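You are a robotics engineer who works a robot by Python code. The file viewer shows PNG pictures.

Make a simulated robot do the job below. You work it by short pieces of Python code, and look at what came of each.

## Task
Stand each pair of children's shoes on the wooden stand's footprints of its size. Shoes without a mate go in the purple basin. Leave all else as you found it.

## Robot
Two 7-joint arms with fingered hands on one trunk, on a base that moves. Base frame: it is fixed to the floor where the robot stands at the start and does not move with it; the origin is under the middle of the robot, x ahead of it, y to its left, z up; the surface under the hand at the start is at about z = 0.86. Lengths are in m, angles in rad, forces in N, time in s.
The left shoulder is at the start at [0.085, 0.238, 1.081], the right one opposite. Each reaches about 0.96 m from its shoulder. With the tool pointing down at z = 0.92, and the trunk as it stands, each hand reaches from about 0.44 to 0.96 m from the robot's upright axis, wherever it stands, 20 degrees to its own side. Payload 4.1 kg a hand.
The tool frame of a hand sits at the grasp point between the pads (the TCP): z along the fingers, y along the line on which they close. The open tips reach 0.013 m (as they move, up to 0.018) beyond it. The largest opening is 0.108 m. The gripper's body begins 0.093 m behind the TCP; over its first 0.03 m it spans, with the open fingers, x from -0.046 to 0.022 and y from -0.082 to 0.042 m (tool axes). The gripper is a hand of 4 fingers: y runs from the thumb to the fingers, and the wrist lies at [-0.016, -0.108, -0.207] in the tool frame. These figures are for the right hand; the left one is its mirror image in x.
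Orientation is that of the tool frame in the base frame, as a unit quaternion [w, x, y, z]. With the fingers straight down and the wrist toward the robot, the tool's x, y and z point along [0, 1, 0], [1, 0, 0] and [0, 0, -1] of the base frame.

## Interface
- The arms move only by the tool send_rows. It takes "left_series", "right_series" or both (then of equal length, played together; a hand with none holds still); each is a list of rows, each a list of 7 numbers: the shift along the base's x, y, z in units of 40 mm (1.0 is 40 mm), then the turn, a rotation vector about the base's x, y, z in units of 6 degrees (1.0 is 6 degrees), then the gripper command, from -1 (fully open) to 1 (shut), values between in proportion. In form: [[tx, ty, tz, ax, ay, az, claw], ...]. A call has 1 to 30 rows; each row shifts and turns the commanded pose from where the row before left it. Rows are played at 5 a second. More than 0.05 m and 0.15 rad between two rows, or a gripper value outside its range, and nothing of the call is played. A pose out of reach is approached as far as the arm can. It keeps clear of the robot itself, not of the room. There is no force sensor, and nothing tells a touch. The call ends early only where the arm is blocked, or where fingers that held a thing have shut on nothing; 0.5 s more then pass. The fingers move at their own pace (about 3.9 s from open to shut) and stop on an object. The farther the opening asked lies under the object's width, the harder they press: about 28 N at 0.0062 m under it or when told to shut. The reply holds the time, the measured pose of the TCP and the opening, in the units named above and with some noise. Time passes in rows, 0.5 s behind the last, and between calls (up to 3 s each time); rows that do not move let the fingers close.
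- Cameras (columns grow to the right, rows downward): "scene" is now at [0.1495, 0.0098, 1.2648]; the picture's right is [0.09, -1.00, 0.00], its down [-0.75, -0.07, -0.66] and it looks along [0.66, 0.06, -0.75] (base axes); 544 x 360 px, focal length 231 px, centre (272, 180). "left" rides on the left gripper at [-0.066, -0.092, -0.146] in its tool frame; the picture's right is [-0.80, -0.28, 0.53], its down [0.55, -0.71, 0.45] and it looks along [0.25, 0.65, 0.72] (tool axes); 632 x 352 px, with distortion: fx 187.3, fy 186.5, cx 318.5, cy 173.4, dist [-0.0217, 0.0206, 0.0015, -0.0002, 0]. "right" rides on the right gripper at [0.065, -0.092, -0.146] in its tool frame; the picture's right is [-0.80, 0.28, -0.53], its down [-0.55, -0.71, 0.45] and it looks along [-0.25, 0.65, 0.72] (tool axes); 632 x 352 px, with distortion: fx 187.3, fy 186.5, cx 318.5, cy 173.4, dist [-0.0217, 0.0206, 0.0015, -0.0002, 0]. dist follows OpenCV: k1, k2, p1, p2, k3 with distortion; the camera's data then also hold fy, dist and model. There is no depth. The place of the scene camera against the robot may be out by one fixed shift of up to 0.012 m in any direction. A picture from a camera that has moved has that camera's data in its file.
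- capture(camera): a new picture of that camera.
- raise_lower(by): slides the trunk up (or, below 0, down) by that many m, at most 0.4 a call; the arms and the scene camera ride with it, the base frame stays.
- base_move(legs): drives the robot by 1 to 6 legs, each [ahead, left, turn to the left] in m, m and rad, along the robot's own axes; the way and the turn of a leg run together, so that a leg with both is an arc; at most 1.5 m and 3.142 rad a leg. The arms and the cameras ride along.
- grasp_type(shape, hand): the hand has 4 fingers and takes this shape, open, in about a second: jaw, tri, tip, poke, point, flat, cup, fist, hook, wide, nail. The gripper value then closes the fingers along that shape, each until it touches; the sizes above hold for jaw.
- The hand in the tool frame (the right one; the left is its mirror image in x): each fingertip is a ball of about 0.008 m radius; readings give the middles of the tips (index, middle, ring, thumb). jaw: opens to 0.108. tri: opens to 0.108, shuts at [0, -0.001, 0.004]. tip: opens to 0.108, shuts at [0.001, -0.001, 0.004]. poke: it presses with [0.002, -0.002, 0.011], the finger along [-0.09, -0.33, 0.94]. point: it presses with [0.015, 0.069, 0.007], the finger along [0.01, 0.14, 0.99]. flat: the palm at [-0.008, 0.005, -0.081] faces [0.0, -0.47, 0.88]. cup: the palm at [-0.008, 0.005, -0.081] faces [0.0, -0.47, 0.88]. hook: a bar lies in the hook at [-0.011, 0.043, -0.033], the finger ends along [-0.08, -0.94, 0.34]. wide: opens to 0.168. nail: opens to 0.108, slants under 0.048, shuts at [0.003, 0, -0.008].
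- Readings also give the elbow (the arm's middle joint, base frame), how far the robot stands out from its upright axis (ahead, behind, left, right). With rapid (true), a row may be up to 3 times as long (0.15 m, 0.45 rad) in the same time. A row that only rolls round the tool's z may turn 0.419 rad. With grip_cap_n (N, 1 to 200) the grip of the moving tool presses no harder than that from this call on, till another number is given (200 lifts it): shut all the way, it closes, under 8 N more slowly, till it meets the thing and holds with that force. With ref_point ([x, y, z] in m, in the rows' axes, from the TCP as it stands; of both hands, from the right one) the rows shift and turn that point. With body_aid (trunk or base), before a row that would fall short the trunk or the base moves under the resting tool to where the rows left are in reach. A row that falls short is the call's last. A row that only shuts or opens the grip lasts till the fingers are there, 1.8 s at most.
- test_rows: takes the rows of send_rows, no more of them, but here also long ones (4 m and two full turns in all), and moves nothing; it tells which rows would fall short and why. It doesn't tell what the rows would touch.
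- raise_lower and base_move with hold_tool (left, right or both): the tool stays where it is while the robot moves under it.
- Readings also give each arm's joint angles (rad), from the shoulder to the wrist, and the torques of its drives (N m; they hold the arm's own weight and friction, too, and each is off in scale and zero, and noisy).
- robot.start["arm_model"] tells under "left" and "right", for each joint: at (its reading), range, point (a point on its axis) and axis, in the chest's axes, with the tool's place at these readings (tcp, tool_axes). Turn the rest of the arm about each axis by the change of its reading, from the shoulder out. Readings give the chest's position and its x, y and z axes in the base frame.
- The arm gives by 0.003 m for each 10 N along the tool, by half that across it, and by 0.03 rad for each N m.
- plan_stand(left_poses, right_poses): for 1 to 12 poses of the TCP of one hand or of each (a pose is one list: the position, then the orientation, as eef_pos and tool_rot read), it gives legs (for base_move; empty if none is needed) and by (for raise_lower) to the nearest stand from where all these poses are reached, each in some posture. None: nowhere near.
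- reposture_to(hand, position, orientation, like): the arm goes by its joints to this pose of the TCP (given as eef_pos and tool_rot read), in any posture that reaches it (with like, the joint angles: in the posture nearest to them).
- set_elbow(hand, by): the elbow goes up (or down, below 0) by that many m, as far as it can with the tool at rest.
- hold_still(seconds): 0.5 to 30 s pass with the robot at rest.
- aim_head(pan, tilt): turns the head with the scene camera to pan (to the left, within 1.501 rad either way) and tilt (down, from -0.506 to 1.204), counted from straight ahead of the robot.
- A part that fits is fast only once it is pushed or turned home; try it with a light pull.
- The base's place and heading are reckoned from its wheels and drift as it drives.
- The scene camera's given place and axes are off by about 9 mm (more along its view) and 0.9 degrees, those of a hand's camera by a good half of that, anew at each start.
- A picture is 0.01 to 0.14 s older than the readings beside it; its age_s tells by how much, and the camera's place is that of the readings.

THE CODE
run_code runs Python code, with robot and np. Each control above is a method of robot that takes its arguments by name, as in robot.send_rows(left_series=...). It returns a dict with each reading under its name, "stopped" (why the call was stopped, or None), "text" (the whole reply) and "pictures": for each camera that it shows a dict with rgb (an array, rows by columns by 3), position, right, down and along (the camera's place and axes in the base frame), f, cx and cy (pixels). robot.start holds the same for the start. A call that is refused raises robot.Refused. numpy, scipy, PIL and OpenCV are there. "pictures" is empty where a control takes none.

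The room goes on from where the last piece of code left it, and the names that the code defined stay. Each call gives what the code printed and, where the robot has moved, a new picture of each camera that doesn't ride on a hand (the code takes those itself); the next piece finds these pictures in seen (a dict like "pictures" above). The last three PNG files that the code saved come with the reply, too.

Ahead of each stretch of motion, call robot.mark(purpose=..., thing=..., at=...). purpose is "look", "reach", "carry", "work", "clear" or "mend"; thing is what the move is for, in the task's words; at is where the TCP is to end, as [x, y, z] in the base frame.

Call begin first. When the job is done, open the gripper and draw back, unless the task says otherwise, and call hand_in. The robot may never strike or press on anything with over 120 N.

Request:
begin()

```text
The code runs in /workdir/runs/start0.
time_s: 0.0
left_eef_pos: [0.5434, 0.3995, 1.0801]
left_tool_rot: [-0.001, 0.707, 0.707, -0.001]
left_grip_width: 0.1074
left_shape: jaw
left_fingertips: [[-0.0089, 0.0606, 0.0042], [0.0102, 0.0623, 0.0039], [0.0275, 0.0622, -0.0005], [0.0071, -0.0613, 0.0023]]
left_joint angles: [0.744, 1.433, -0.075, 2.21, 1.408, -1.686, 0.846]
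left_joint torques: [11.01, 11.02, 7.11, -1.78, -1.15, 0.66, 0.06]
left_elbow: [0.2161, 0.5957, 1.0862]
right_eef_pos: [0.6494, -0.1808, 1.0361]
right_tool_rot: [0.0, 0.707, 0.707, -0.001]
right_grip_width: 0.1078
right_shape: jaw
right_fingertips: [[0.0088, 0.0602, 0.0049], [-0.0096, 0.062, 0.004], [-0.0279, 0.0625, 0.0], [-0.0067, -0.0608, 0.0014]]
right_joint angles: [1.176, 0.853, -0.595, 2.061, 0.997, -1.883, 1.114]
right_joint torques: [21.41, 7.47, 6.25, -1.12, -1.74, 0.43, 0.08]
right_elbow: [0.4107, -0.4443, 1.0431]
trunk travel left (down, up): [-0.582, 0.358]
robot x, y, heading: [0.0046, -0.0021, 0.0]
stands out: [0.731, 0.289, 0.677, 0.524]
chest position: [0.003, 0.0013, 1.0752]
chest axes: [[1.0, 0.0, -0.0038], [0.0, 1.0, -0.0009], [0.0038, 0.0009, 1.0]]
head pan, tilt: [0.091, 0.843]
at 0 s; pictures: scene
```

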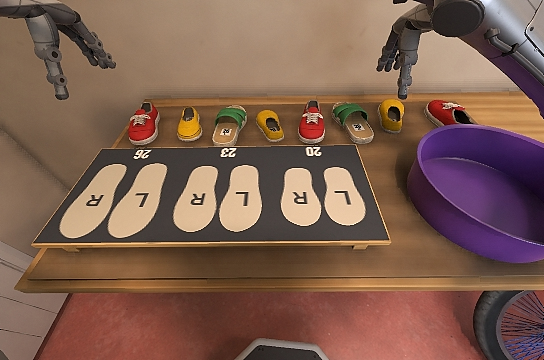

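```python
from PIL import Image
import cv2, json
print(robot.start.keys())
print(robot.start['arm_model'])
def save(p,name,s=2,crop=None):
    im=Image.fromarray(np.asarray(p['rgb']).astype(np.uint8))
    if crop: im=im.crop(crop)
    im=im.resize((int(im.width*s),int(im.height*s)),Image.LANCZOS); im.save(name)
P={}
for c in ['scene','left','right']:
    r=robot.capture(camera=c); P[c]=r['pictures'][c]
    print({k:v for k,v in P[c].items() if k!='rgb'})
    save(P[c],c+'.png',3 if c=='scene' else 2.5)
```

```text
dict_keys(['stopped', 'text', 'time_s', 'left_eef_pos', 'left_tool_rot', 'left_grip_width', 'left_shape', 'left_fingertips', 'left_joint angles', 'left_joint torques', 'left_elbow', 'right_eef_pos', 'right_tool_rot', 'right_grip_width', 'right_shape', 'right_fingertips', 'right_joint angles', 'right_joint torques', 'right_elbow', 'trunk travel left (down, up)', 'robot x, y, heading', 'stands out', 'chest position', 'chest axes', 'head pan, tilt', 'pictures', 'arm_model'])
{'left': {'at': [0.74316, 1.43309, -0.07575, 2.20976, 1.40813, -1.68599, 0.84579], 'range': [[-1.15192, 2.96706], [-0.40143, 2.56563], [-2.56563, 2.56563], [0.03491, 2.51327], [-2.86234, 2.86234], [-2.00713, 2.00713], [-3.00197, 3.00197]], 'point': [[0.0659, 0.1647, 0.0007], [0.0806, 0.2366, 0.0063], [0.1135, 0.3466, 0.003], [0.215, 0.5964, 0.014], [0.2848, 0.538, 0.0761], [0.4254, 0.4142, 0.2159], [0.4588, 0.4142, 0.1722]], 'axis': [[0.0011, -0.9551, -0.2964], [0.7338, -0.2005, 0.6491], [-0.2869, -0.9575, 0.0285], [0.5585, -0.1914, -0.8071], [-0.4537, 0.7441, -0.4904], [-0.5948, -0.6626, -0.4552], [-0.6071, -0.0009, 0.7946]], 'slides': [False, False, False, False, False, False, False], 'tcp': [0.535, 0.3982, 0.0097], 'tool_axes': [[0.0, 1.0, 0.0011], [1.0, 0.0, 0.0066], [0.0066, 0.0011, -1.0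]]}, 'right': {'at': [1.17653, 0.85277, -0.59603, 2.06141, 0.99728, -1.88251, 1.11369], 'range': [[-1.15192, 2.96706], [-0.40143, 2.56563], [-2.56563, 2.56563], [0.03491, 2.51327], [-2.86234, 2.86234], [-2.00713, 2.00713], [-3.00197, 3.00197]], 'point': [[0.0659, -0.1666, 0.0004], [0.0859, -0.2363, 0.0132], [0.1762, -0.305, -0.0045], [0.4055, -0.4448, -0.0308], [0.4518, -0.3616, 0.0249], [0.5316, -0.1988, 0.1724], [0.5649, -0.1988, 0.1287]], 'axis': [[-0.0011, -0.9556, 0.2947], [-0.3808, -0.2721, -0.8837], [0.7863, -0.5981, -0.1547], [-0.1889, -0.4712, 0.8616], [0.1483, 0.8536, 0.4993], [0.7129, -0.4422, 0.5442], [0.6069, 0.0003, -0.7948]], 'slides': [False, False, False, False, False, False, False], 'tcp': [0.6411, -0.1825, -0.0338], 'tool_axes': [[0.0006, 1.0, 0.0008], [1.0, -0.0006, 0.0063], [0.0063, 0.0008, -1.0]]}}
{'position': array([0.1495, 0.0098, 1.2648]), 'right': array([ 9.090e-02, -9.959e-01,  5.000e-04]), 'down': array([-0.7458, -0.0684, -0.6626]), 'along': array([ 0.6599,  0.0598, -0.749 ]), 'f': 230.8, 'cx': 272.0, 'cy': 180.0, 'age_s': 0.026}
{'position': array([0.452 , 0.3339, 1.226 ]), 'right': array([-0.2837, -0.7989, -0.5304]), 'down': array([-0.7063,  0.5482, -0.448 ]), 'along': array([ 0.6486,  0.2476, -0.7198]), 'f': 187.3, 'cx': 318.5, 'cy': 173.4, 'fy': 186.5, 'dist': array([-0.0217,  0.0206,  0.0015, -0.0002,  0.    ]), 'model': 'radial', 'age_s': 0.051}
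{'position': array([ 0.558 , -0.1157,  1.1818]), 'right': array([ 0.2824, -0.7976,  0.533 ]), 'down': array([-0.7067, -0.5486, -0.4466]), 'along': array([ 0.6487, -0.2504, -0.7187]), 'f': 187.3, 'cx': 318.5, 'cy': 173.4, 'fy': 186.5, 'dist': array([-0.0217,  0.0206,  0.0015, -0.0002,  0.    ]), 'model': 'radial', 'age_s': 0.039}
at 0 s; pictures: scene.png, left.png, right.png
```

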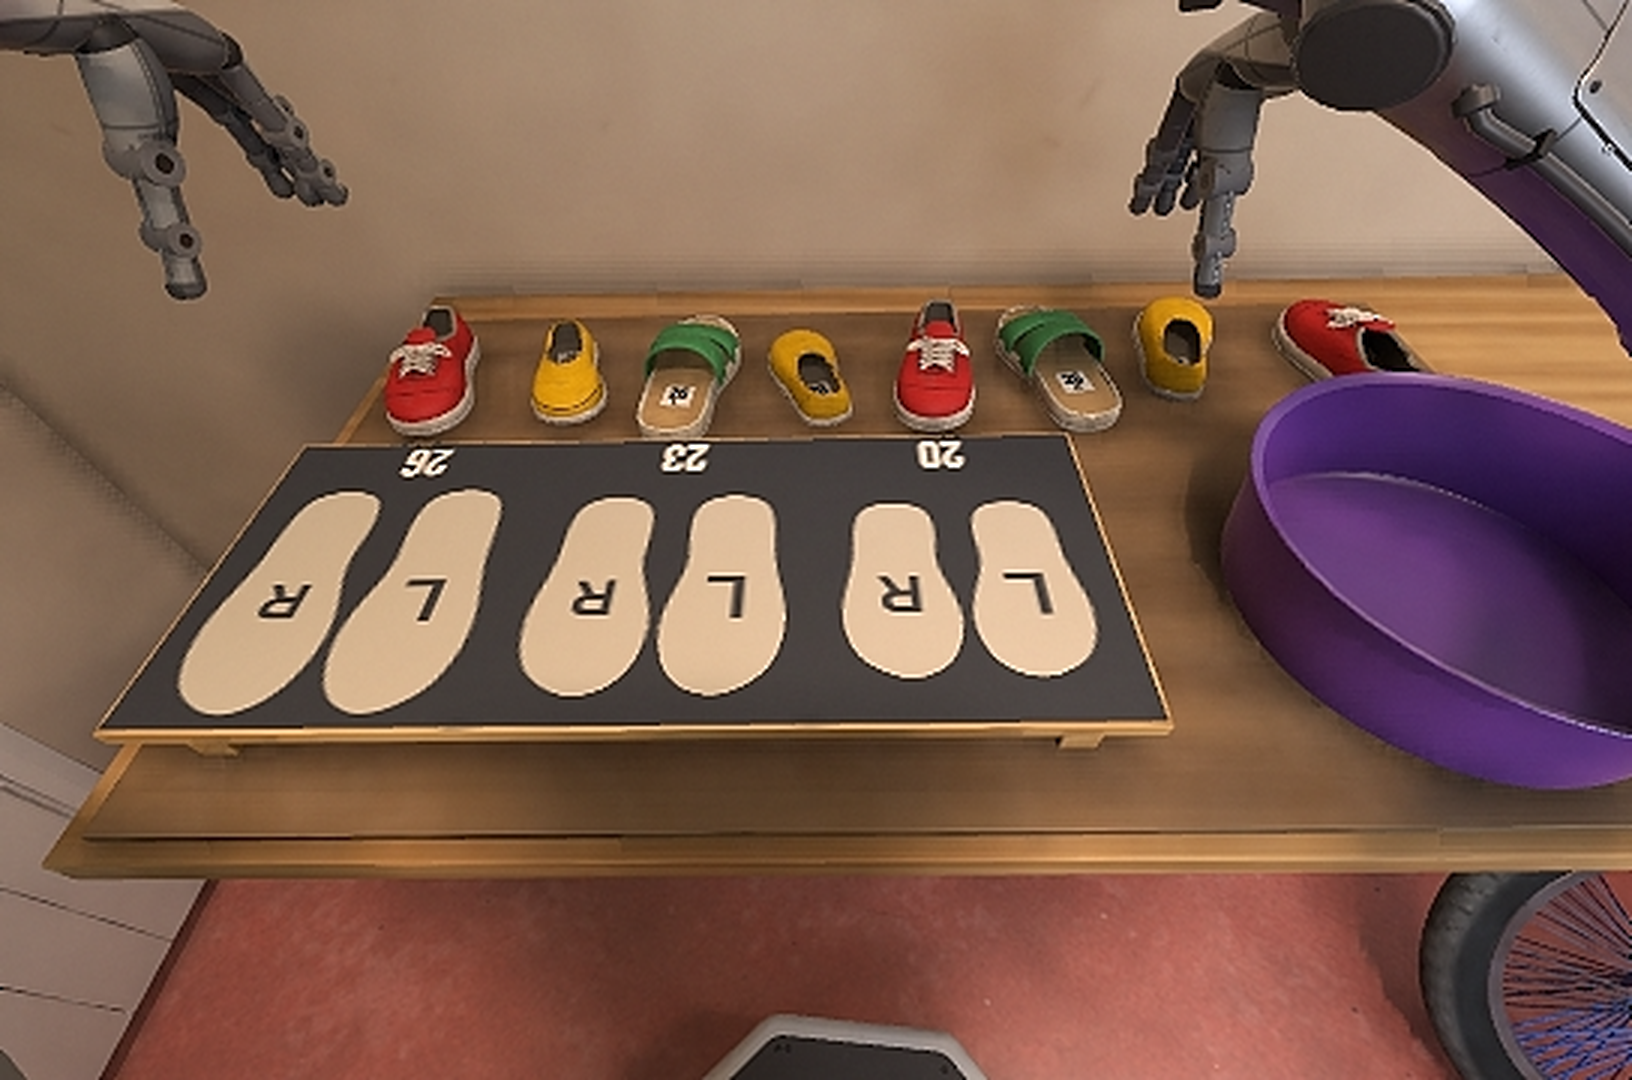

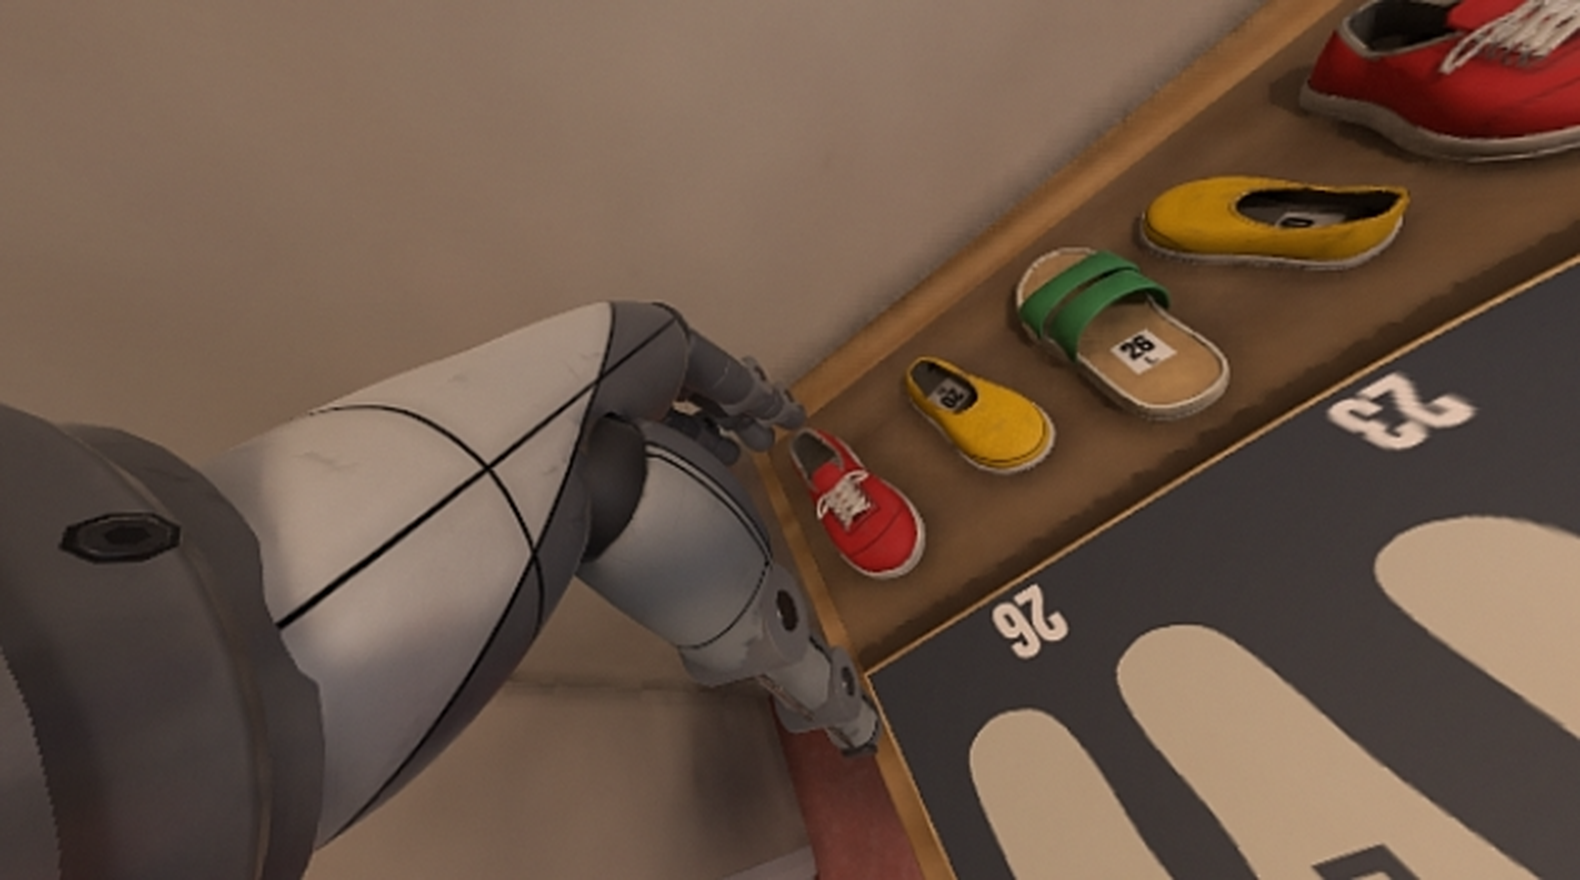

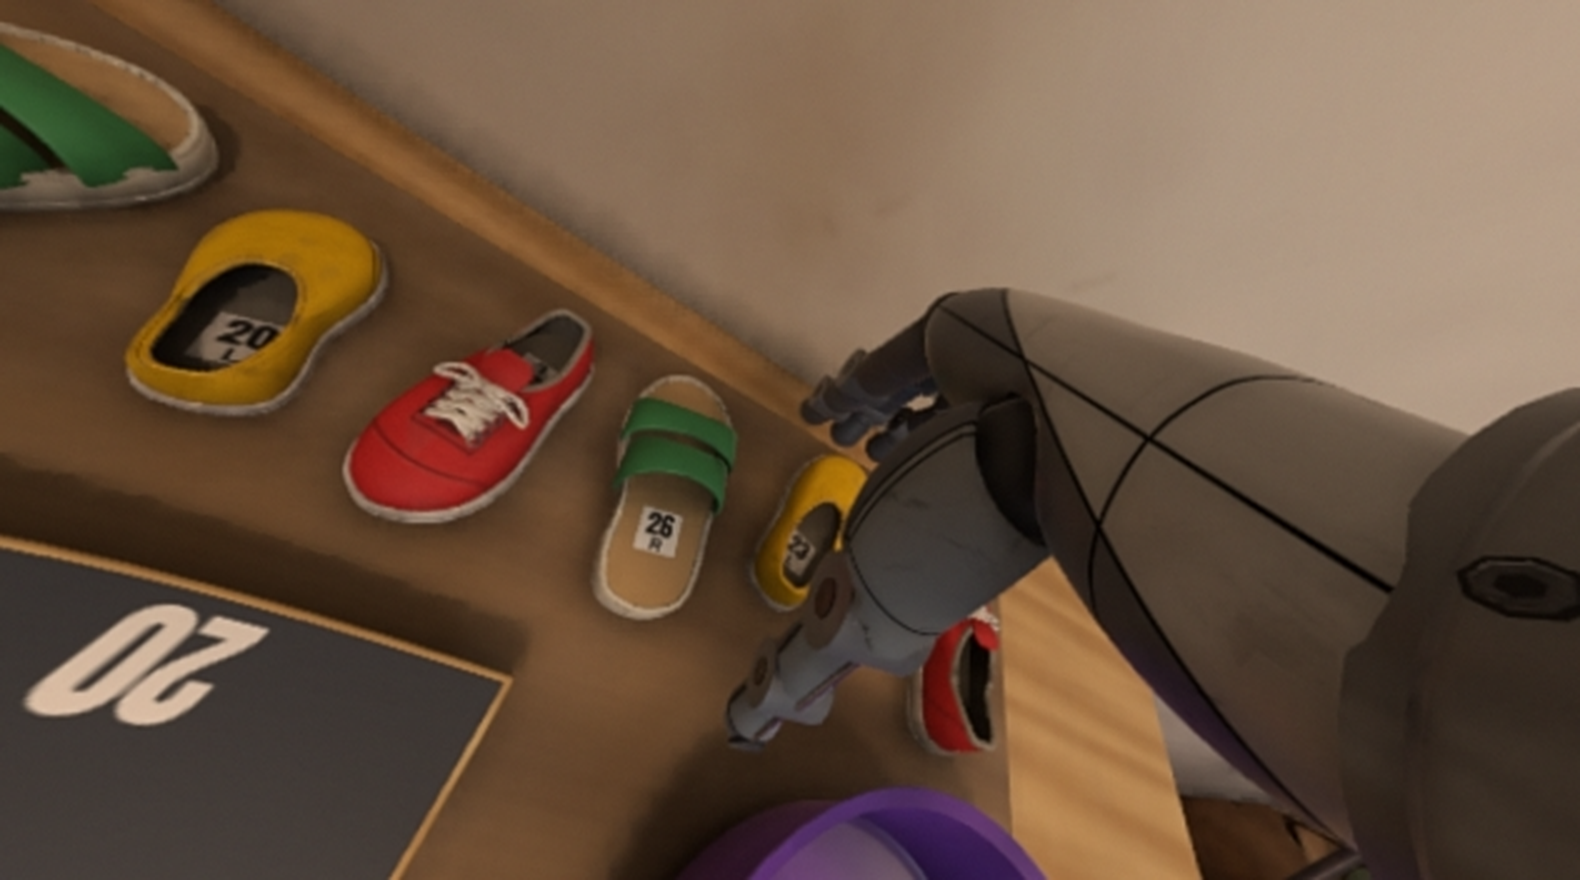

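```python
from scipy.spatial.transform import Rotation as Rot
def camR(p): return np.stack([p['right'],p['down'],p['along']],1)
def K(p): return np.array([[p['f'],0,p['cx']],[0,p.get('fy',p['f']),p['cy']],[0,0,1.]])
def D(p): return np.asarray(p.get('dist',np.zeros(5)),float)
def ray(p,uv):
    n=cv2.undistortPoints(np.array(uv,float).reshape(-1,1,2),K(p),D(p)).reshape(-1,2)
    d=np.c_[n,np.ones(len(n))]@camR(p).T
    d/=np.linalg.norm(d,axis=1)[:,None]
    return d[0] if np.ndim(uv)==1 else d
def onz(p,uv,z):
    d=ray(p,uv); o=np.asarray(p['position'])
    return o+d*((z-o[2])/d[...,2])[...,None]
def proj(p,X):
    X=np.asarray(X,float); c=(X.reshape(-1,3)-p['position'])@camR(p)
    x=c[:,0]/c[:,2]; y=c[:,1]/c[:,2]; k1,k2,p1,p2,k3=D(p); r2=x*x+y*y
    g=1+k1*r2+k2*r2*r2
    xd=x*g+2*p1*x*y+p2*(r2+2*x*x); yd=y*g+p1*(r2+2*y*y)+2*p2*x*y
    uv=np.c_[xd*p['f']+p['cx'],yd*p.get('fy',p['f'])+p['cy']]
    uv[c[:,2]<0.01]=-1e4
    return uv.reshape(X.shape[:-1]+(2,))
def tri(obs):
    A=np.zeros((3,3));b=np.zeros(3)
    for p,uv in obs:
        d=ray(p,uv);M=np.eye(3)-np.outer(d,d);A+=M;b+=M@p['position']
    X=np.linalg.solve(A,b)
    return X.round(4),[ (proj(p,X)-uv).round(1) for p,uv in obs]
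def cap(c,n=6):
    ps=[robot.capture(camera=c)['pictures'][c] for i in range(n)]
    p=dict(ps[-1]); p['rgb']=np.mean([np.asarray(q['rgb'],float) for q in ps],0)
    for k in ['position','right','down','along']: p[k]=np.mean([q[k] for q in ps],0)
    return p
def ortho(p,z,xr,yr,res=0.0007,grid=0.05,gain=1.0):
    xs=np.arange(xr[1],xr[0],-res); ys=np.arange(yr[1],yr[0],-res)
    X,Y=np.meshgrid(xs,ys,indexing='ij')
    uv=proj(p,np.stack([X,Y,np.full_like(X,z)],-1)).astype(np.float32)
    im=cv2.remap(np.asarray(p['rgb'],np.float32),uv[...,0],uv[...,1],cv2.INTER_CUBIC)
    im=np.clip(im*gain,0,255).astype(np.uint8).copy()
    if grid:
        for x in np.arange(np.ceil(xr[0]/grid)*grid,xr[1],grid):
            r=int(round((xr[1]-x)/res)); ov=im.copy(); cv2.line(ov,(0,r),(im.shape[1],r),(0,255,255),1); im=cv2.addWeighted(ov,.35,im,.65,0); cv2.putText(im,'%.2f'%x,(2,r-2),0,.4,(255,255,255),1)
        for y in np.arange(np.ceil(yr[0]/grid)*grid,yr[1],grid):
            r=int(round((yr[1]-y)/res)); ov=im.copy(); cv2.line(ov,(r,0),(r,im.shape[0]),(0,255,255),1); im=cv2.addWeighted(ov,.35,im,.65,0); cv2.putText(im,'%.2f'%y,(r+2,12),0,.4,(255,255,255),1)
    return im
S0=cap('scene');L0=cap('left');R0=cap('right')
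s=lambda u,v:np.array([u/3-.5+1/6,v/3-.5+1/6]); h=lambda u,v:np.array([u/2.5-.3,v/2.5-.3])
print('stand far left',tri([(S0,s(305,446)),(L0,h(868,677))]))
print('stand far right',tri([(S0,s(1068,434)),(R0,h(511,680))]))
print('label 26L',tri([(S0,s(678,396)),(L0,h(1143,353))]))
print('label 26R',tri([(S0,s(1074,381)),(R0,h(658,531))]))
print('23',tri([(S0,s(685,457)),(L0,h(1400,411))]))
print('26',tri([(S0,s(427,463)),(L0,h(1030,621))]))
print('20',tri([(S0,s(940,455)),(R0,h(148,664))]))
print('tab corner',tri([(S0,s(437,296)),(L0,h(748,410))]))
save(S0,'a.png',6,(110,85,380,160));save(S0,'b.png',6,(280,85,544,160))
```

```text
stand far left (array([0.53  , 0.4592, 0.9013]), [array([-2.6,  0.8]), array([ 1.2, -3.3])])
stand far right (array([ 0.5756, -0.1342,  0.9262]), [array([-3.9, -1. ]), array([5.5, 6. ])])
label 26L (array([0.6431, 0.183 , 0.8822]), [array([-1. ,  1.5]), array([ 0.1, -2.7])])
label 26R (array([ 0.674 , -0.1596,  0.9061]), [array([-3.1, -0.8]), array([3.5, 4.1])])
23 (array([0.5306, 0.1479, 0.9119]), [array([-1.4,  1.7]), array([ 0.5, -4. ])])
26 (array([0.5173, 0.3497, 0.9029]), [array([-1.9,  1. ]), array([ 0.6, -3.1])])
20 (array([ 0.5455, -0.038 ,  0.9266]), [array([-3.4, -2. ]), array([8.4, 8.1])])
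tab corner (array([0.8544, 0.5106, 0.8566]), [array([ 1.4, -1.8]), array([0.1, 2.6])])
at 0 s; pictures: a.png, b.png
```

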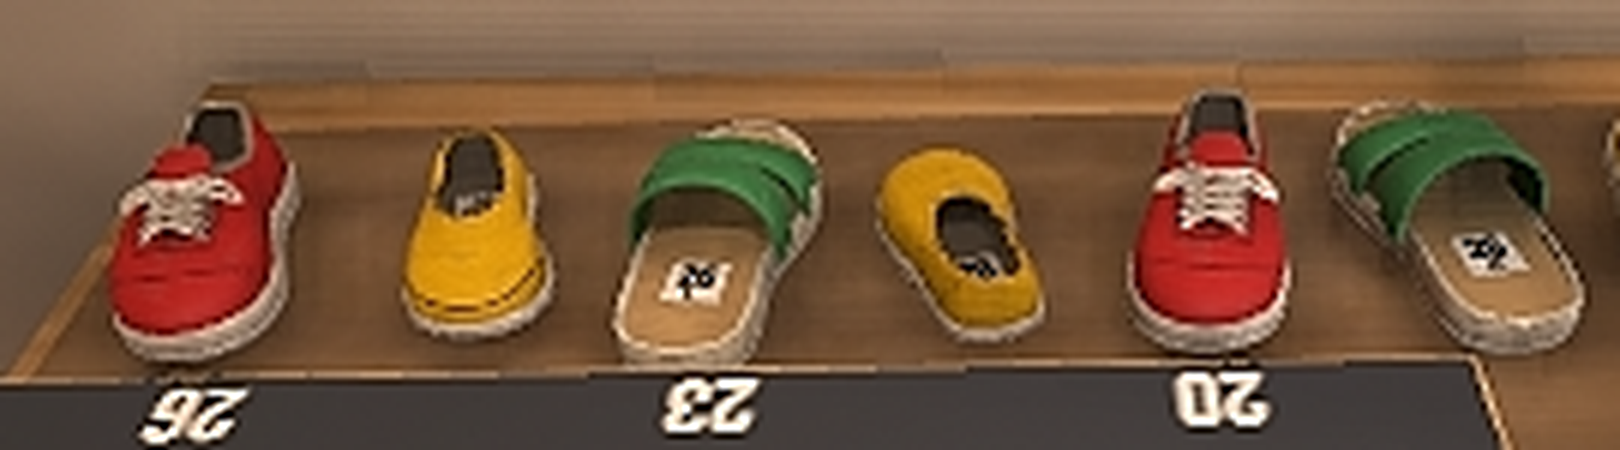

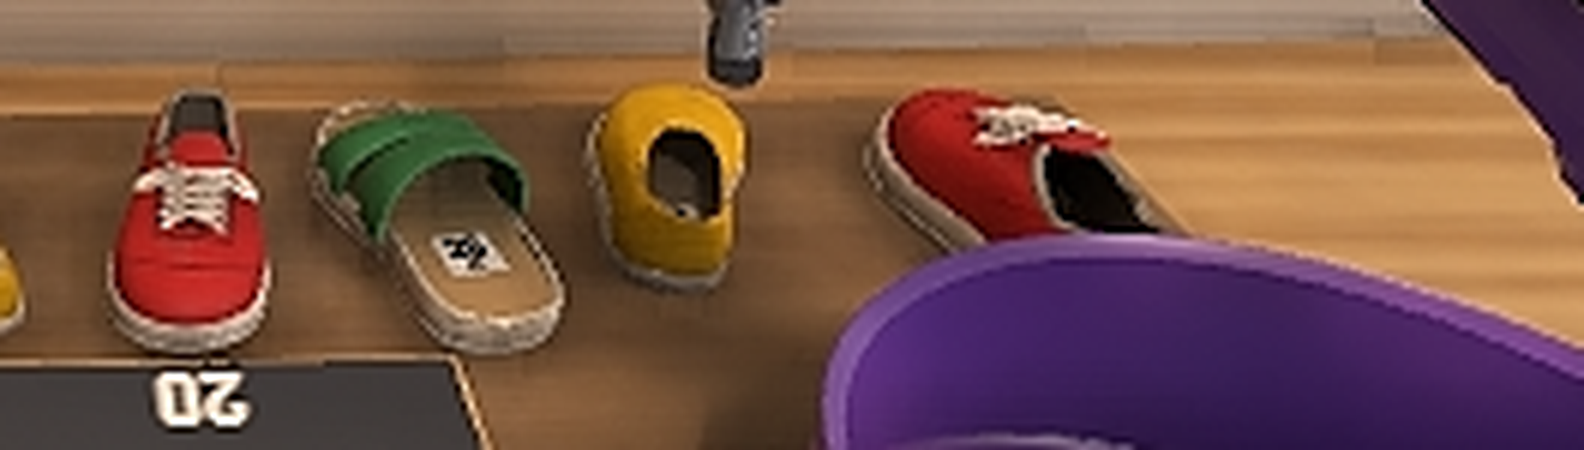

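```python
for n,p in [('a',S0),('b',L0),('c',R0)]:
    Image.fromarray(ortho(p,0.91,(0.25,0.9),(-0.55,0.55),0.0007,gain=1.2)).save(n+'.png')
print(S0['position'],L0['position'],R0['position'])
r=robot.capture(camera='left'); print(r['text'])
```

```text
[0.1495 0.0098 1.2648] [0.452  0.3339 1.226 ] [ 0.558  -0.1157  1.1818]
taken
at 0 s; pictures: a.png, b.png, c.png
```

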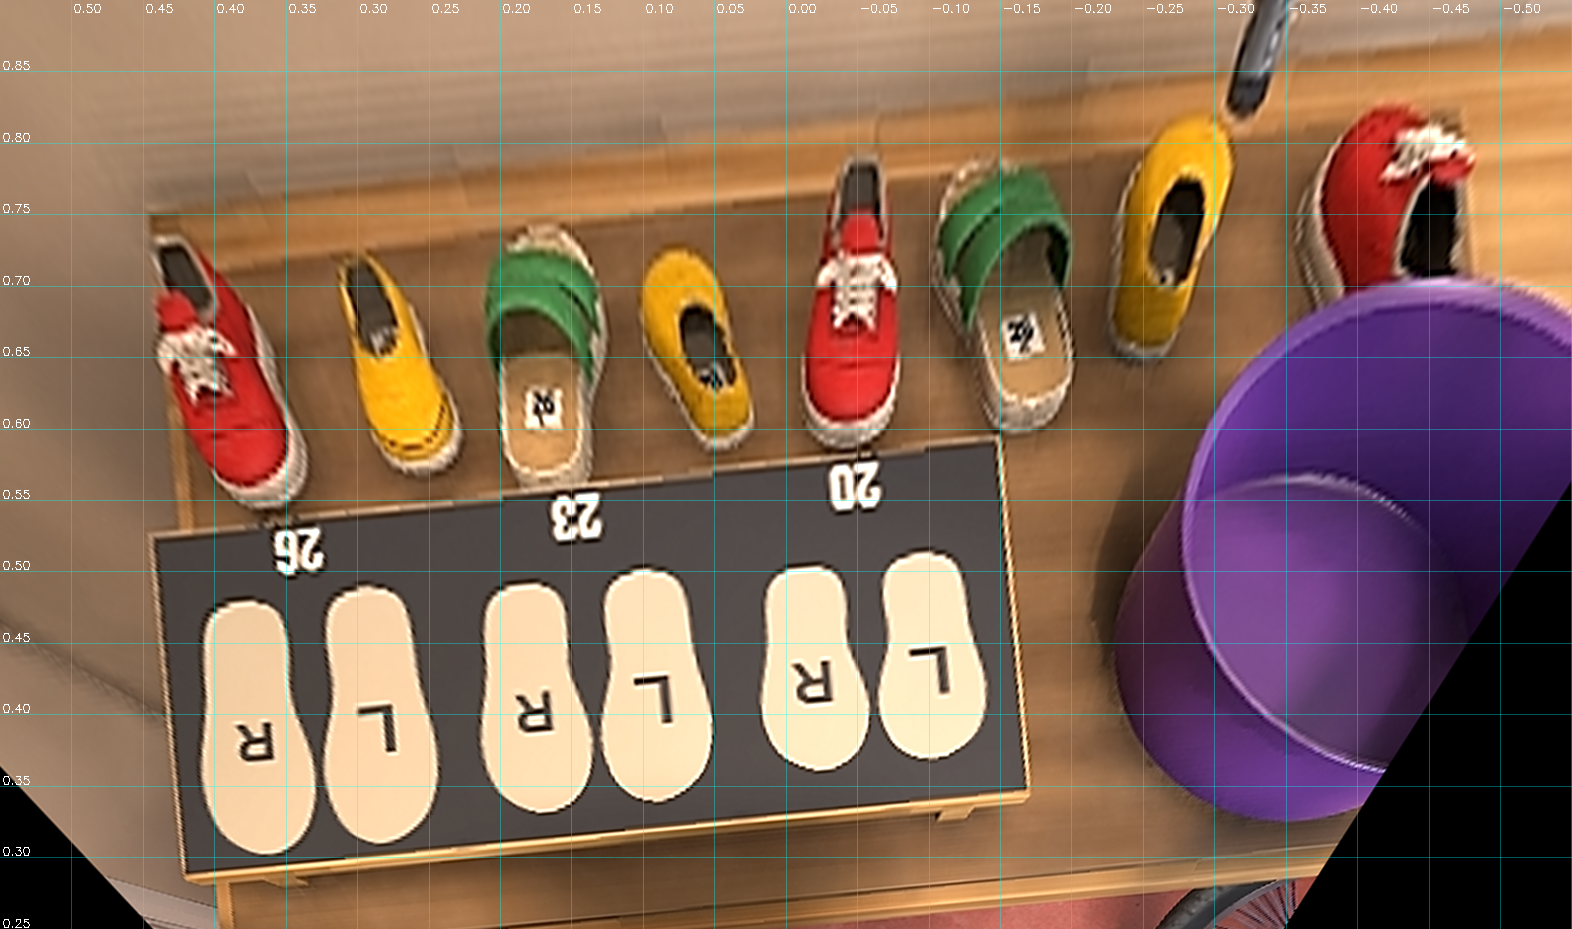

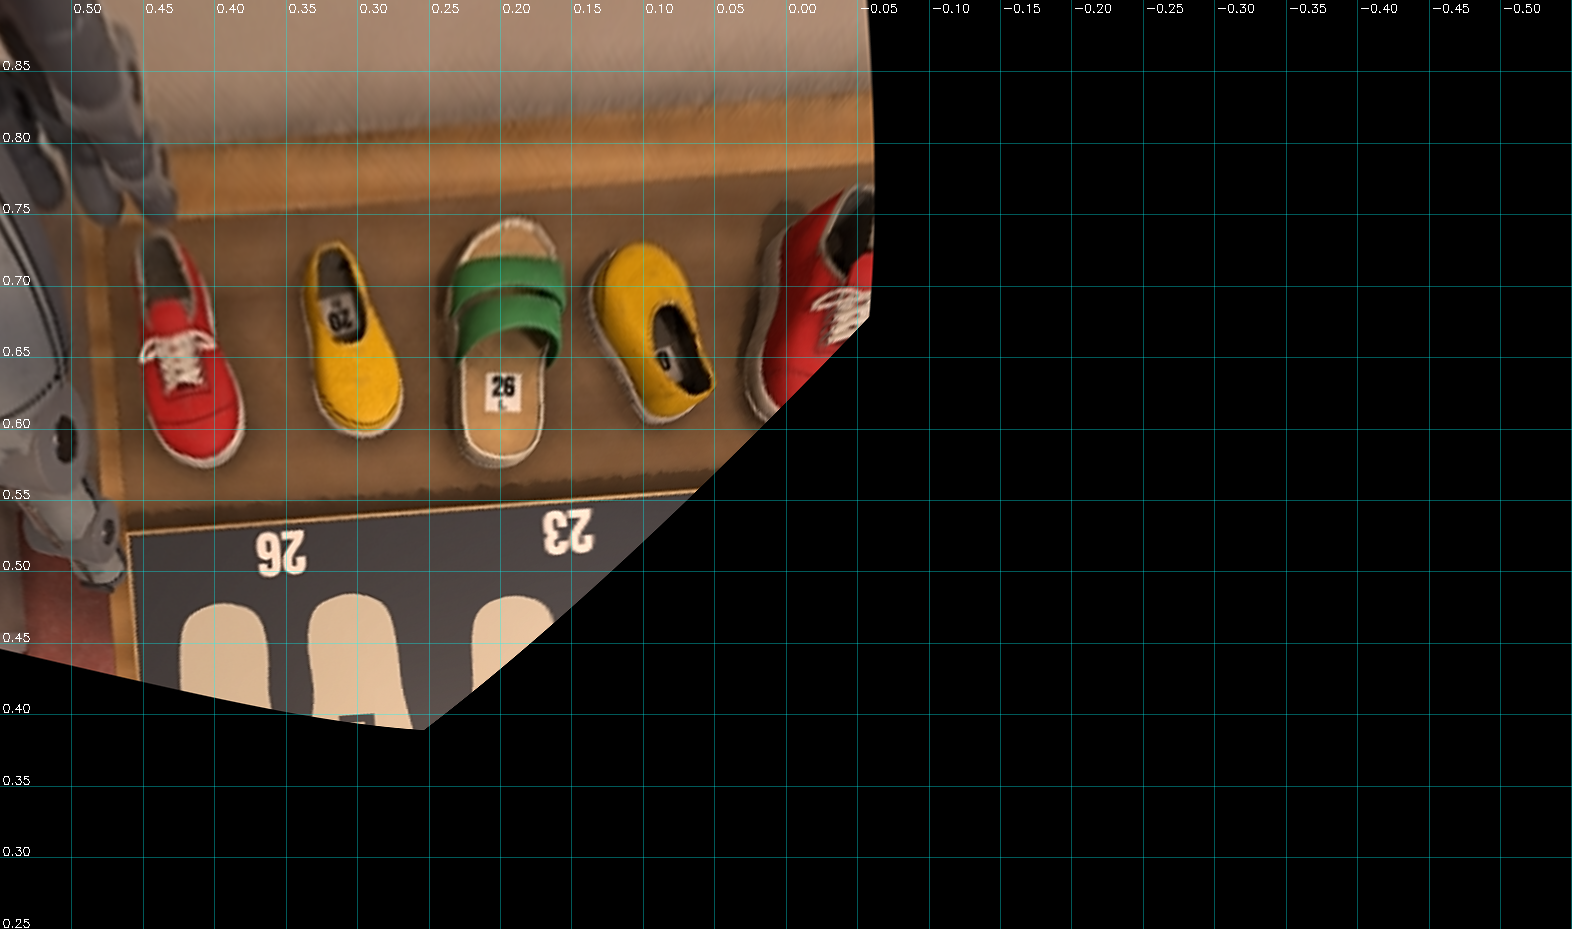

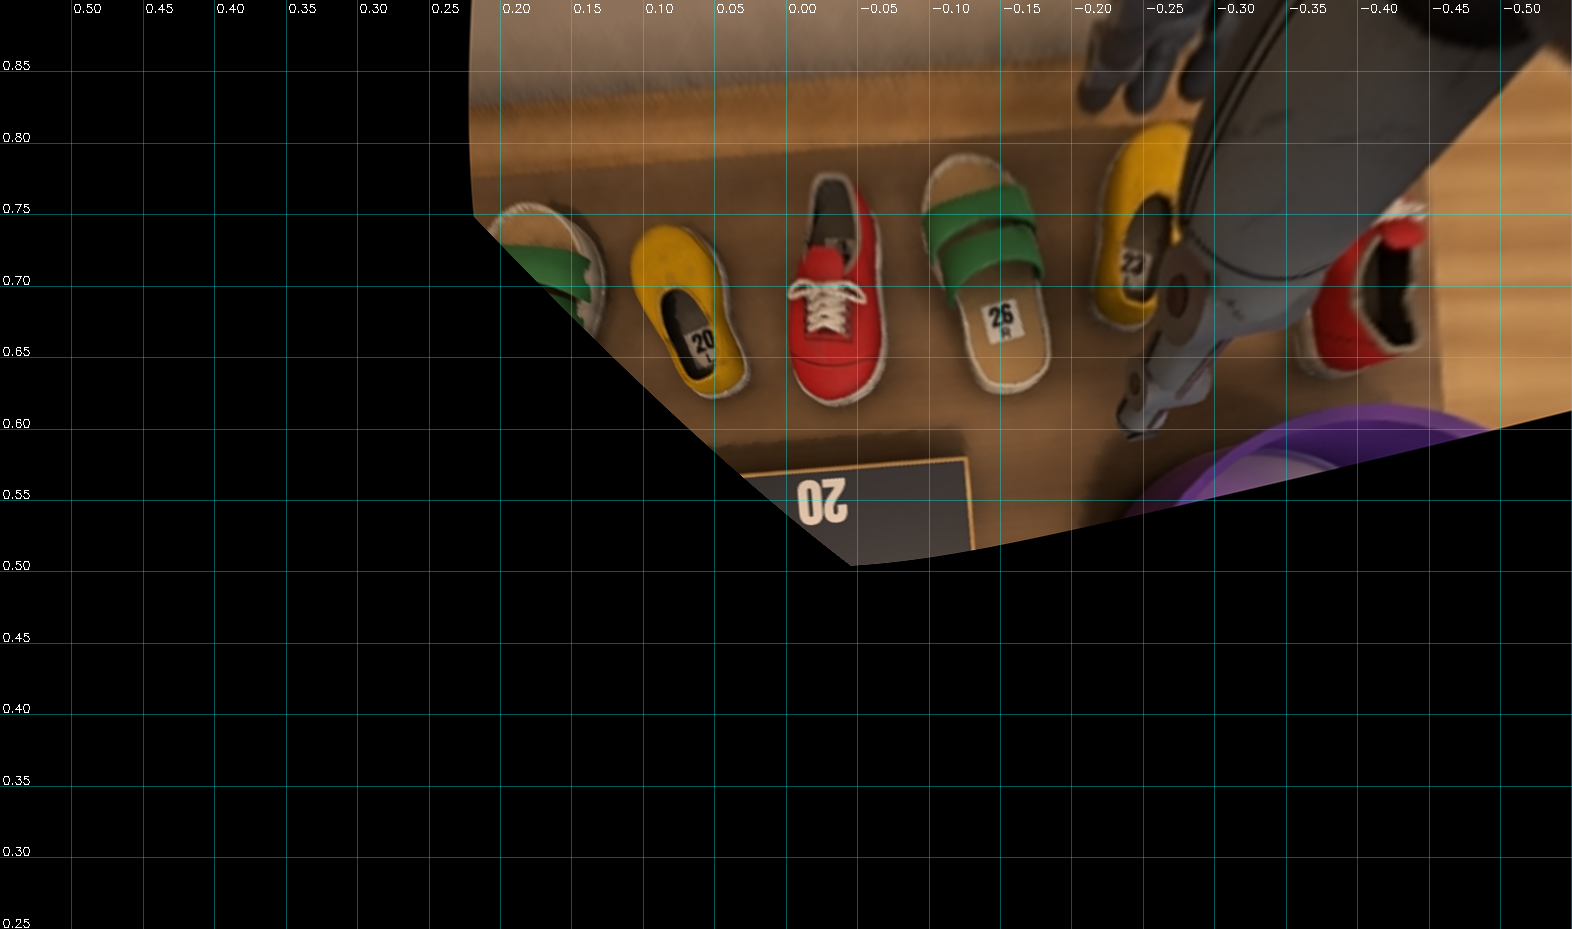

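```python
st=robot.start
def q2R(q): return Rot.from_quat([q[1],q[2],q[3],q[0]]).as_matrix()
def R2q(R): q=Rot.from_matrix(R).as_quat(); return [q[3],q[0],q[1],q[2]]
def tips(st,h): return np.array(st[h+'_fingertips'])@q2R(st[h+'_tool_rot']).T+np.array(st[h+'_eef_pos'])
def zoom(p,box,s,pts=None,gain=1.0,step=10):
    x0,y0,x1,y1=box
    M=np.array([[s,0,-x0*s],[0,s,-y0*s]],float)
    im=cv2.warpAffine(np.asarray(p['rgb'],np.float32),M,(int((x1-x0)*s),int((y1-y0)*s)),flags=cv2.INTER_CUBIC)
    im=np.clip(im*gain,0,255).astype(np.uint8).copy()
    if step:
      for u in range(int(np.ceil(x0/step)*step),x1,step):
        cv2.line(im,(int((u-x0)*s),0),(int((u-x0)*s),8),(0,255,255));cv2.putText(im,str(u),(int((u-x0)*s)-10,20),0,.35,(0,255,255))
      for v in range(int(np.ceil(y0/step)*step),y1,step):
        cv2.line(im,(0,int((v-y0)*s)),(8,int((v-y0)*s)),(0,255,255));cv2.putText(im,str(v),(10,int((v-y0)*s)+4),0,.35,(0,255,255))
    if pts is not None:
        for u,v in np.reshape(pts,(-1,2)): cv2.circle(im,(int((u-x0)*s),int((v-y0)*s)),3,(0,255,0),-1)
    return im
a=zoom(S0,(40,40,130,110),8,proj(S0,tips(st,'left')),1.4);b=zoom(S0,(350,40,440,110),8,proj(S0,tips(st,'right')),1.2)
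Image.fromarray(np.hstack([a,b])).save('a.png')
a=zoom(L0,(260,130,380,320),6,proj(L0,tips(st,'left')),1.6);b=zoom(R0,(270,130,390,320),6,proj(R0,tips(st,'right')),1.6)
Image.fromarray(np.hstack([a,b])).save('b.png')
print(proj(S0,tips(st,'left')),proj(S0,tips(st,'right')),proj(L0,tips(st,'left')),proj(R0,tips(st,'right')))
```

```text
[[103.97371601  60.83523311]
 [ 95.37252842  59.98623597]
 [ 85.91747366  57.38018254]
 [ 52.10723617  88.79918462]] [[372.25359185  71.71402717]
 [380.36993649  71.2898624 ]
 [389.10672244  69.73300039]
 [393.1281286   97.16928256]] [[311.10988067 165.84662829]
 [298.14372271 173.56189896]
 [284.96914694 179.7741879 ]
 [333.8999097  283.05297102]] [[324.77626942 165.84977137]
 [337.62962175 172.96450629]
 [351.31802695 179.42073433]
 [302.29644756 281.57381031]]
at 0 s; pictures: a.png, b.png
```

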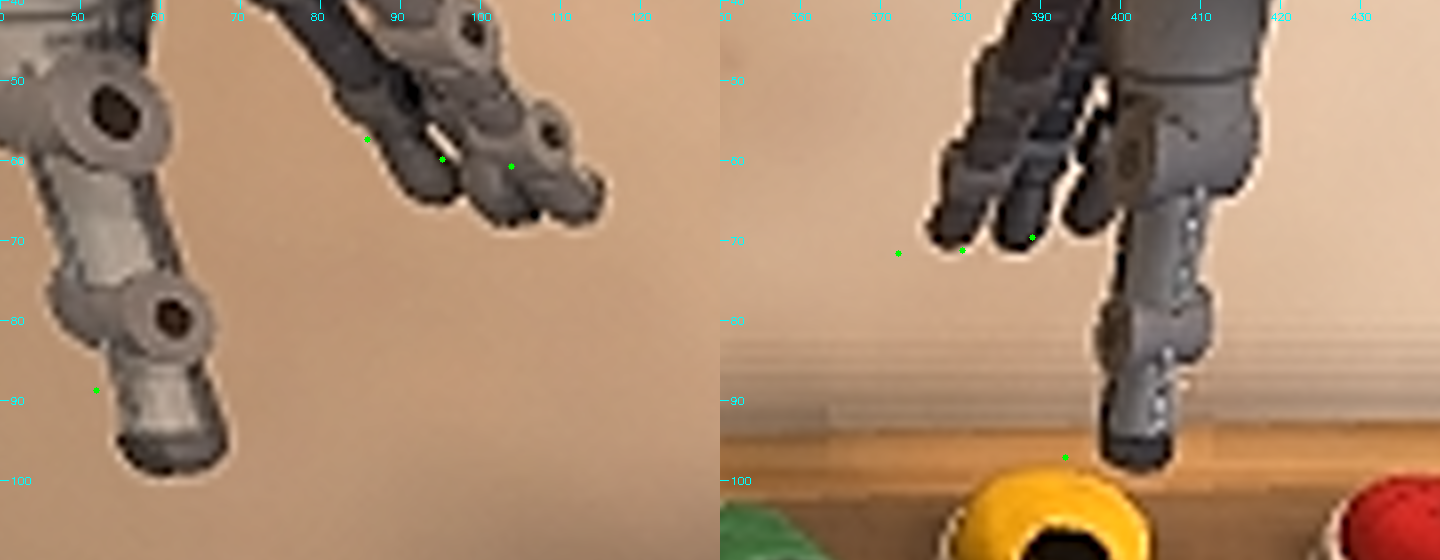

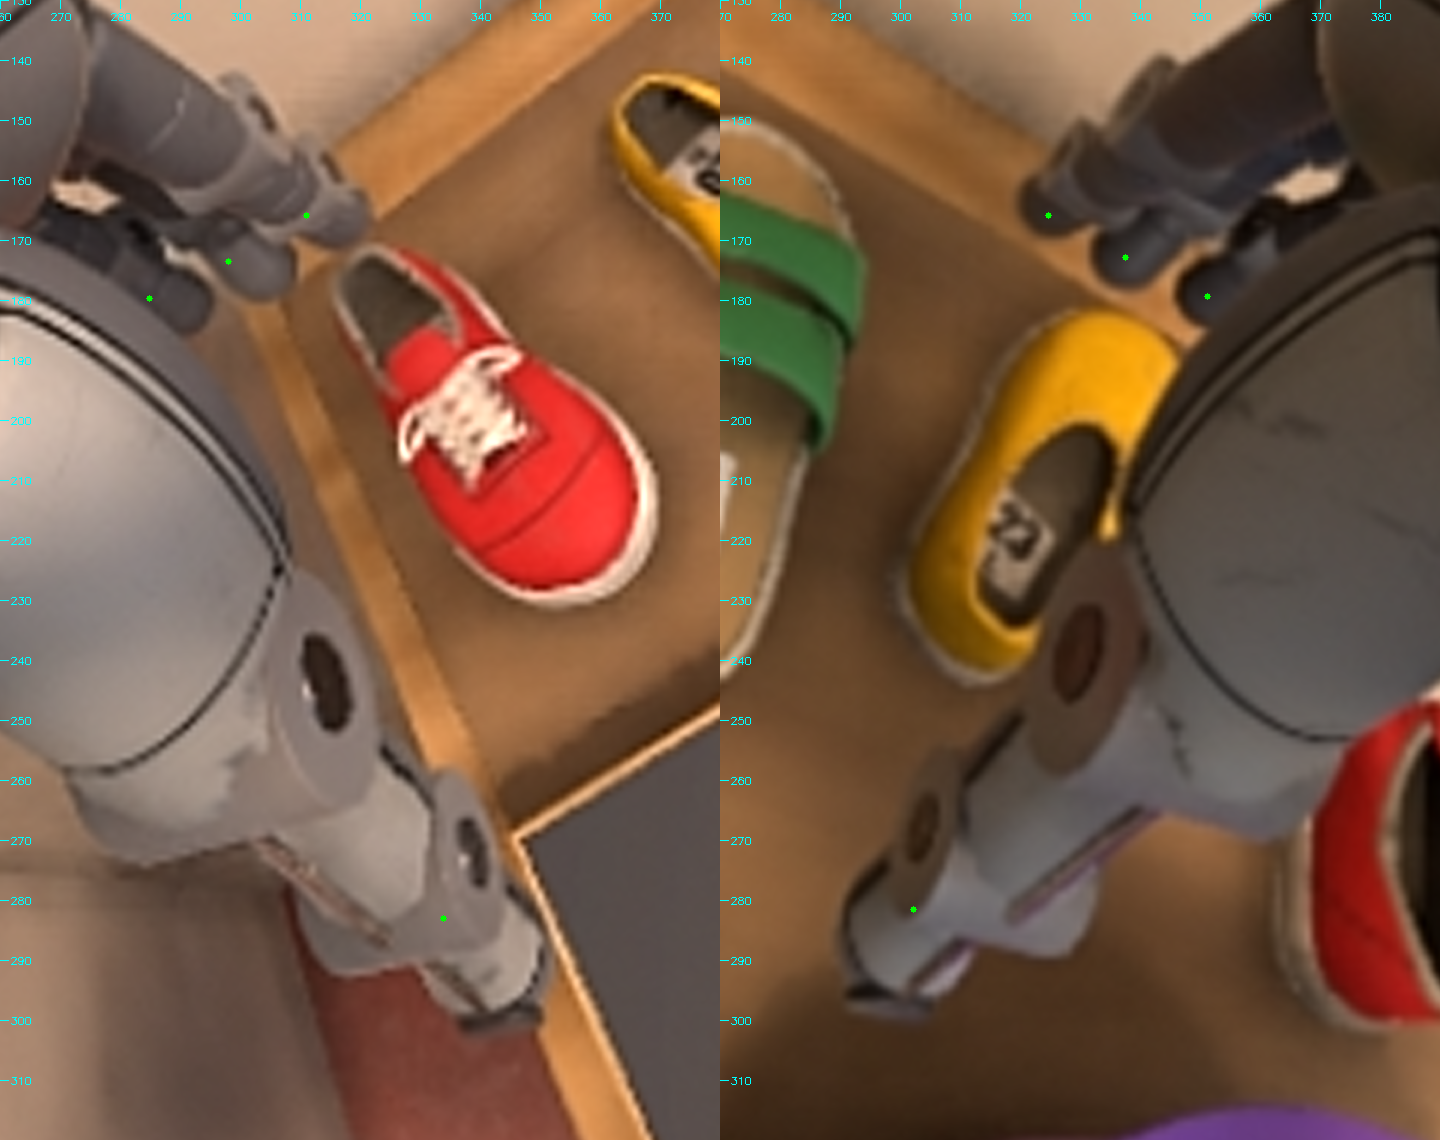

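```python
from scipy.optimize import least_squares
S0['name']='scene';L0['name']='left';R0['name']='right'
CAL={c:np.zeros(6) for c in ['scene','left','right']}
def fix(p,cal=None):
    c=(cal or CAL)[p['name']]; R=camR(p); U,_,Vt=np.linalg.svd(R);R=U@Vt
    q=dict(p); q['position']=p['position']+R@c[:3]; R2=R@Rot.from_rotvec(c[3:]).as_matrix()
    q['right'],q['down'],q['along']=R2.T; return q
def o2uv(p,cr): return proj(p,np.array([0.9-cr[1]*.0007,0.55-cr[0]*.0007,0.91]))
known=[]
for p,hh,uvs in [(S0,'left',[(111.8,64.2),(103.7,64.2),(93.8,61.7),(61.5,93.5)]),(S0,'right',[(379,67.8),(387.5,68),(395.8,66),(402,94)]),(L0,'left',[(316.3,165.7),(303.5,174.5),(290,180.5),(340,286)]),(R0,'right',[(325.3,164),(337.5,172.3),(351.5,178.5),(300.5,284)])]:
    for i,(X,uv) in enumerate(zip(tips(st,hh),uvs)): known.append((p,X,np.array(uv),(1.0 if p is S0 else 1.5)*(3 if i==3 else 1)))
feat={ # name:(plane,[(p,uv)])
'FL':('stand',[(S0,(149,533)),(L0,(126,533))]),'26':('stand',[(S0,(298,550)),(L0,(281,553))]),'23':('stand',[(S0,(576,516)),(L0,(568,531))]),
'20':('stand',[(S0,(854,486)),(R0,(822,501))]),'FR':('stand',[(S0,(999,437)),(R0,(968,457))]),
'hR26':('stand',[(S0,(244,599)),(L0,(224,603))]),'hL26':('stand',[(S0,(365,586)),(L0,(352,594))]),'hR23':('stand',[(S0,(524,582)),(L0,(514,596))]),
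'lab26L':('insole',[(S0,(543,408)),(L0,(503,392))]),'lab26R':('insole',[(S0,(1022,335)),(R0,(1003,321))]),
'lab20L':(None,[(L0,(665,362)),(R0,(709,339))]),
'NL':('stand',[(S0,(185,877))]),'NR':('stand',[(S0,(1029,791))]),
'e1':('stand',[(L0,(690,490))]),'e2':('stand',[(R0,(750,474))]),'e3':('stand',[(L0,(138,675))]),'e4':('stand',[(R0,(975,545))]),
'm1':('mat',[(L0,(185,216))]),'m2':('mat',[(L0,(860,163))]),'m3':('mat',[(R0,(480,177))]),'m4':('mat',[(R0,(1090,127))]),'m5':('mat',[(S0,(240,267))]),'m6':('mat',[(S0,(1130,157))]),
}
feat={k:(pl,[(p,o2uv(p,cr)) for p,cr in ob]) for k,(pl,ob) in feat.items()}
def BA(verbose=True):
    names=list(feat); planes=['stand','insole','mat']; z0=dict(stand=.91,insole=.88,mat=.86)
    X0=[onz(feat[k][1][0][0],feat[k][1][0][1],z0.get(feat[k][0],.88)) for k in names]
    x0=np.r_[np.zeros(18),[z0[k] for k in planes],np.ravel(X0)]
    def un(x): return {c:x[6*i:6*i+6] for i,c in enumerate(['scene','left','right'])},dict(zip(planes,x[18:21])),dict(zip(names,x[21:].reshape(-1,3)))
    def res(x):
        cal,z,X=un(x); r=[]; ch={}
        def F(p):
            if id(p) not in ch: ch[id(p)]=fix(p,cal)
            return ch[id(p)]
        r+=list(cal['scene']/np.array([.008,.008,.01,.01,.01,.01]))
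        for c in ['left','right']: r+=list(cal[c]/np.array([.003,.003,.004,.006,.006,.006]))
        for p,Y,uv,sg in known: r+=list((proj(F(p),Y)-uv)/sg)
        for k in names:
            pl,ob=feat[k]
            for p,uv in ob: r+=list((proj(F(p),X[k])-uv)/(0.6 if p['name']=='scene' else 1.2))
            if pl: r.append((X[k][2]-z[pl])/.0005)
        e=X['FR'][:2]-X['FL'][:2]; e/=np.linalg.norm(e); n=np.array([-e[1],e[0]])
        for a,b,d in [('NL','FL',e),('NR','FR',e),('NL','NR',n),('e1','FL',n),('e2','FL',n),('e3','FL',e),('e4','FR',e)]: r.append((X[a][:2]-X[b][:2])@d/.0005)
        e=X['m6'][:2]-X['m1'][:2]; e/=np.linalg.norm(e); n=np.array([-e[1],e[0]])
        for a in ['m2','m3','m4','m5']: r.append((X[a][:2]-X['m1'][:2])@n/.001)
        r.append((z['mat']-.86)/.006)
        return np.array(r)
    o=least_squares(res,x0,x_scale=.01,loss='soft_l1'); cal,z,X=un(o.x)
    if verbose:
        print('cost',o.cost,z); 
        for c in cal: print(c,(cal[c][:3]*1000).round(1),np.degrees(cal[c][3:]).round(2))
        for k in names: print(k,X[k].round(4),[(proj(fix(p,cal),X[k])-uv).round(1).tolist() for p,uv in feat[k][1]])
        print([(proj(fix(p,cal),Y)-uv).round(1).tolist() for p,Y,uv,sg in known])
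    return cal,z,X
CAL,ZZ,XX=BA()
```

```text
cost 8.409635984375631 {'stand': np.float64(0.9159130473423335), 'insole': np.float64(0.8898432004723341), 'mat': np.float64(0.8615210284250914)}
scene [-11.6  -3.3  -0.7] [-0.42 -0.73  1.07]
left [-4.5 -0.7  3.3] [-0.13 -0.47 -0.1 ]
right [0.2 1.4 0.4] [-0.   -0.06 -0.11]
FL [0.5291 0.4652 0.916 ] [[0.1, 0.2], [0.6, 0.2]]
26 [0.516  0.3593 0.9159] [[0.1, -0.3], [0.1, 0.5]]
23 [0.5328 0.1622 0.9159] [[0.0, 0.1], [-0.0, -0.1]]
20 [ 0.5482 -0.0291  0.9159] [[-0.3, -0.1], [0.2, 0.3]]
FR [ 0.5789 -0.1281  0.9159] [[-0.0, -0.2], [-0.1, -0.4]]
hR26 [0.4819 0.3982 0.9159] [[0.0, -0.0], [-0.0, 0.0]]
hL26 [0.4884 0.3108 0.916 ] [[0.3, 0.1], [-0.4, 0.4]]
hR23 [0.4881 0.1989 0.916 ] [[0.0, 0.2], [-0.1, -0.2]]
lab26L [0.642  0.1966 0.8898] [[0.1, -0.1], [0.0, 0.3]]
lab26R [ 0.6826 -0.1557  0.8898] [[-0.0, -0.0], [0.1, 0.1]]
lab20L [0.6713 0.0694 0.8817] [[-0.3, -0.4], [-0.1, 0.4]]
NL [0.2883 0.4449 0.9158] [[-0.2, -0.3]]
NR [ 0.3381 -0.1482  0.9159] [[0.2, 0.1]]
e1 [0.5615 0.0788 0.9159] [[-0.1, -0.2]]
e2 [0.5665 0.0202 0.9159] [[-0.1, 0.3]]
e3 [0.432  0.4571 0.9159] [[-0.0, 0.0]]
e4 [ 0.5186 -0.1332  0.9159] [[-0.1, -0.1]]
m1 [0.7992 0.4422 0.8615] [[0.2, 0.3]]
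m2 [ 0.8436 -0.1015  0.8615] [[0.1, 0.1]]
m3 [0.813  0.271  0.8615] [[0.2, -0.4]]
m4 [ 0.8541 -0.2305  0.8615] [[-0.0, 0.1]]
m5 [0.7982 0.4553 0.8615] [[0.0, 0.1]]
m6 [ 0.8558 -0.2523  0.8615] [[-0.0, -0.0]]
[[-0.2, 0.4], [-0.6, -0.3], [-0.1, -0.1], [1.1, 0.5], [-0.0, 0.8], [-0.3, -0.0], [0.3, 0.2], [-0.5, 0.1], [0.1, 0.2], [-0.4, -0.8], [-0.2, -0.6], [1.5, 0.1], [-0.4, 0.6], [0.3, -0.5], [-0.0, -0.2], [1.6, -4.0]]
at 0 s; pictures: none, as the robot has not moved
```

```python
S,L,R_=fix(S0),fix(L0),fix(R0)
Image.fromarray(ortho(S,0.916,(0.25,0.62),(-0.2,0.5),0.0005,gain=1.1)).save('a.png')
Image.fromarray(ortho(L,0.875,(0.55,0.85),(-0.1,0.52),0.0004,gain=1.5)).save('b.png')
Image.fromarray(ortho(R_,0.875,(0.58,0.88),(-0.5,0.15),0.0004,gain=1.5)).save('c.png')
```

```text
at 0 s; pictures: a.png, b.png, c.png
```

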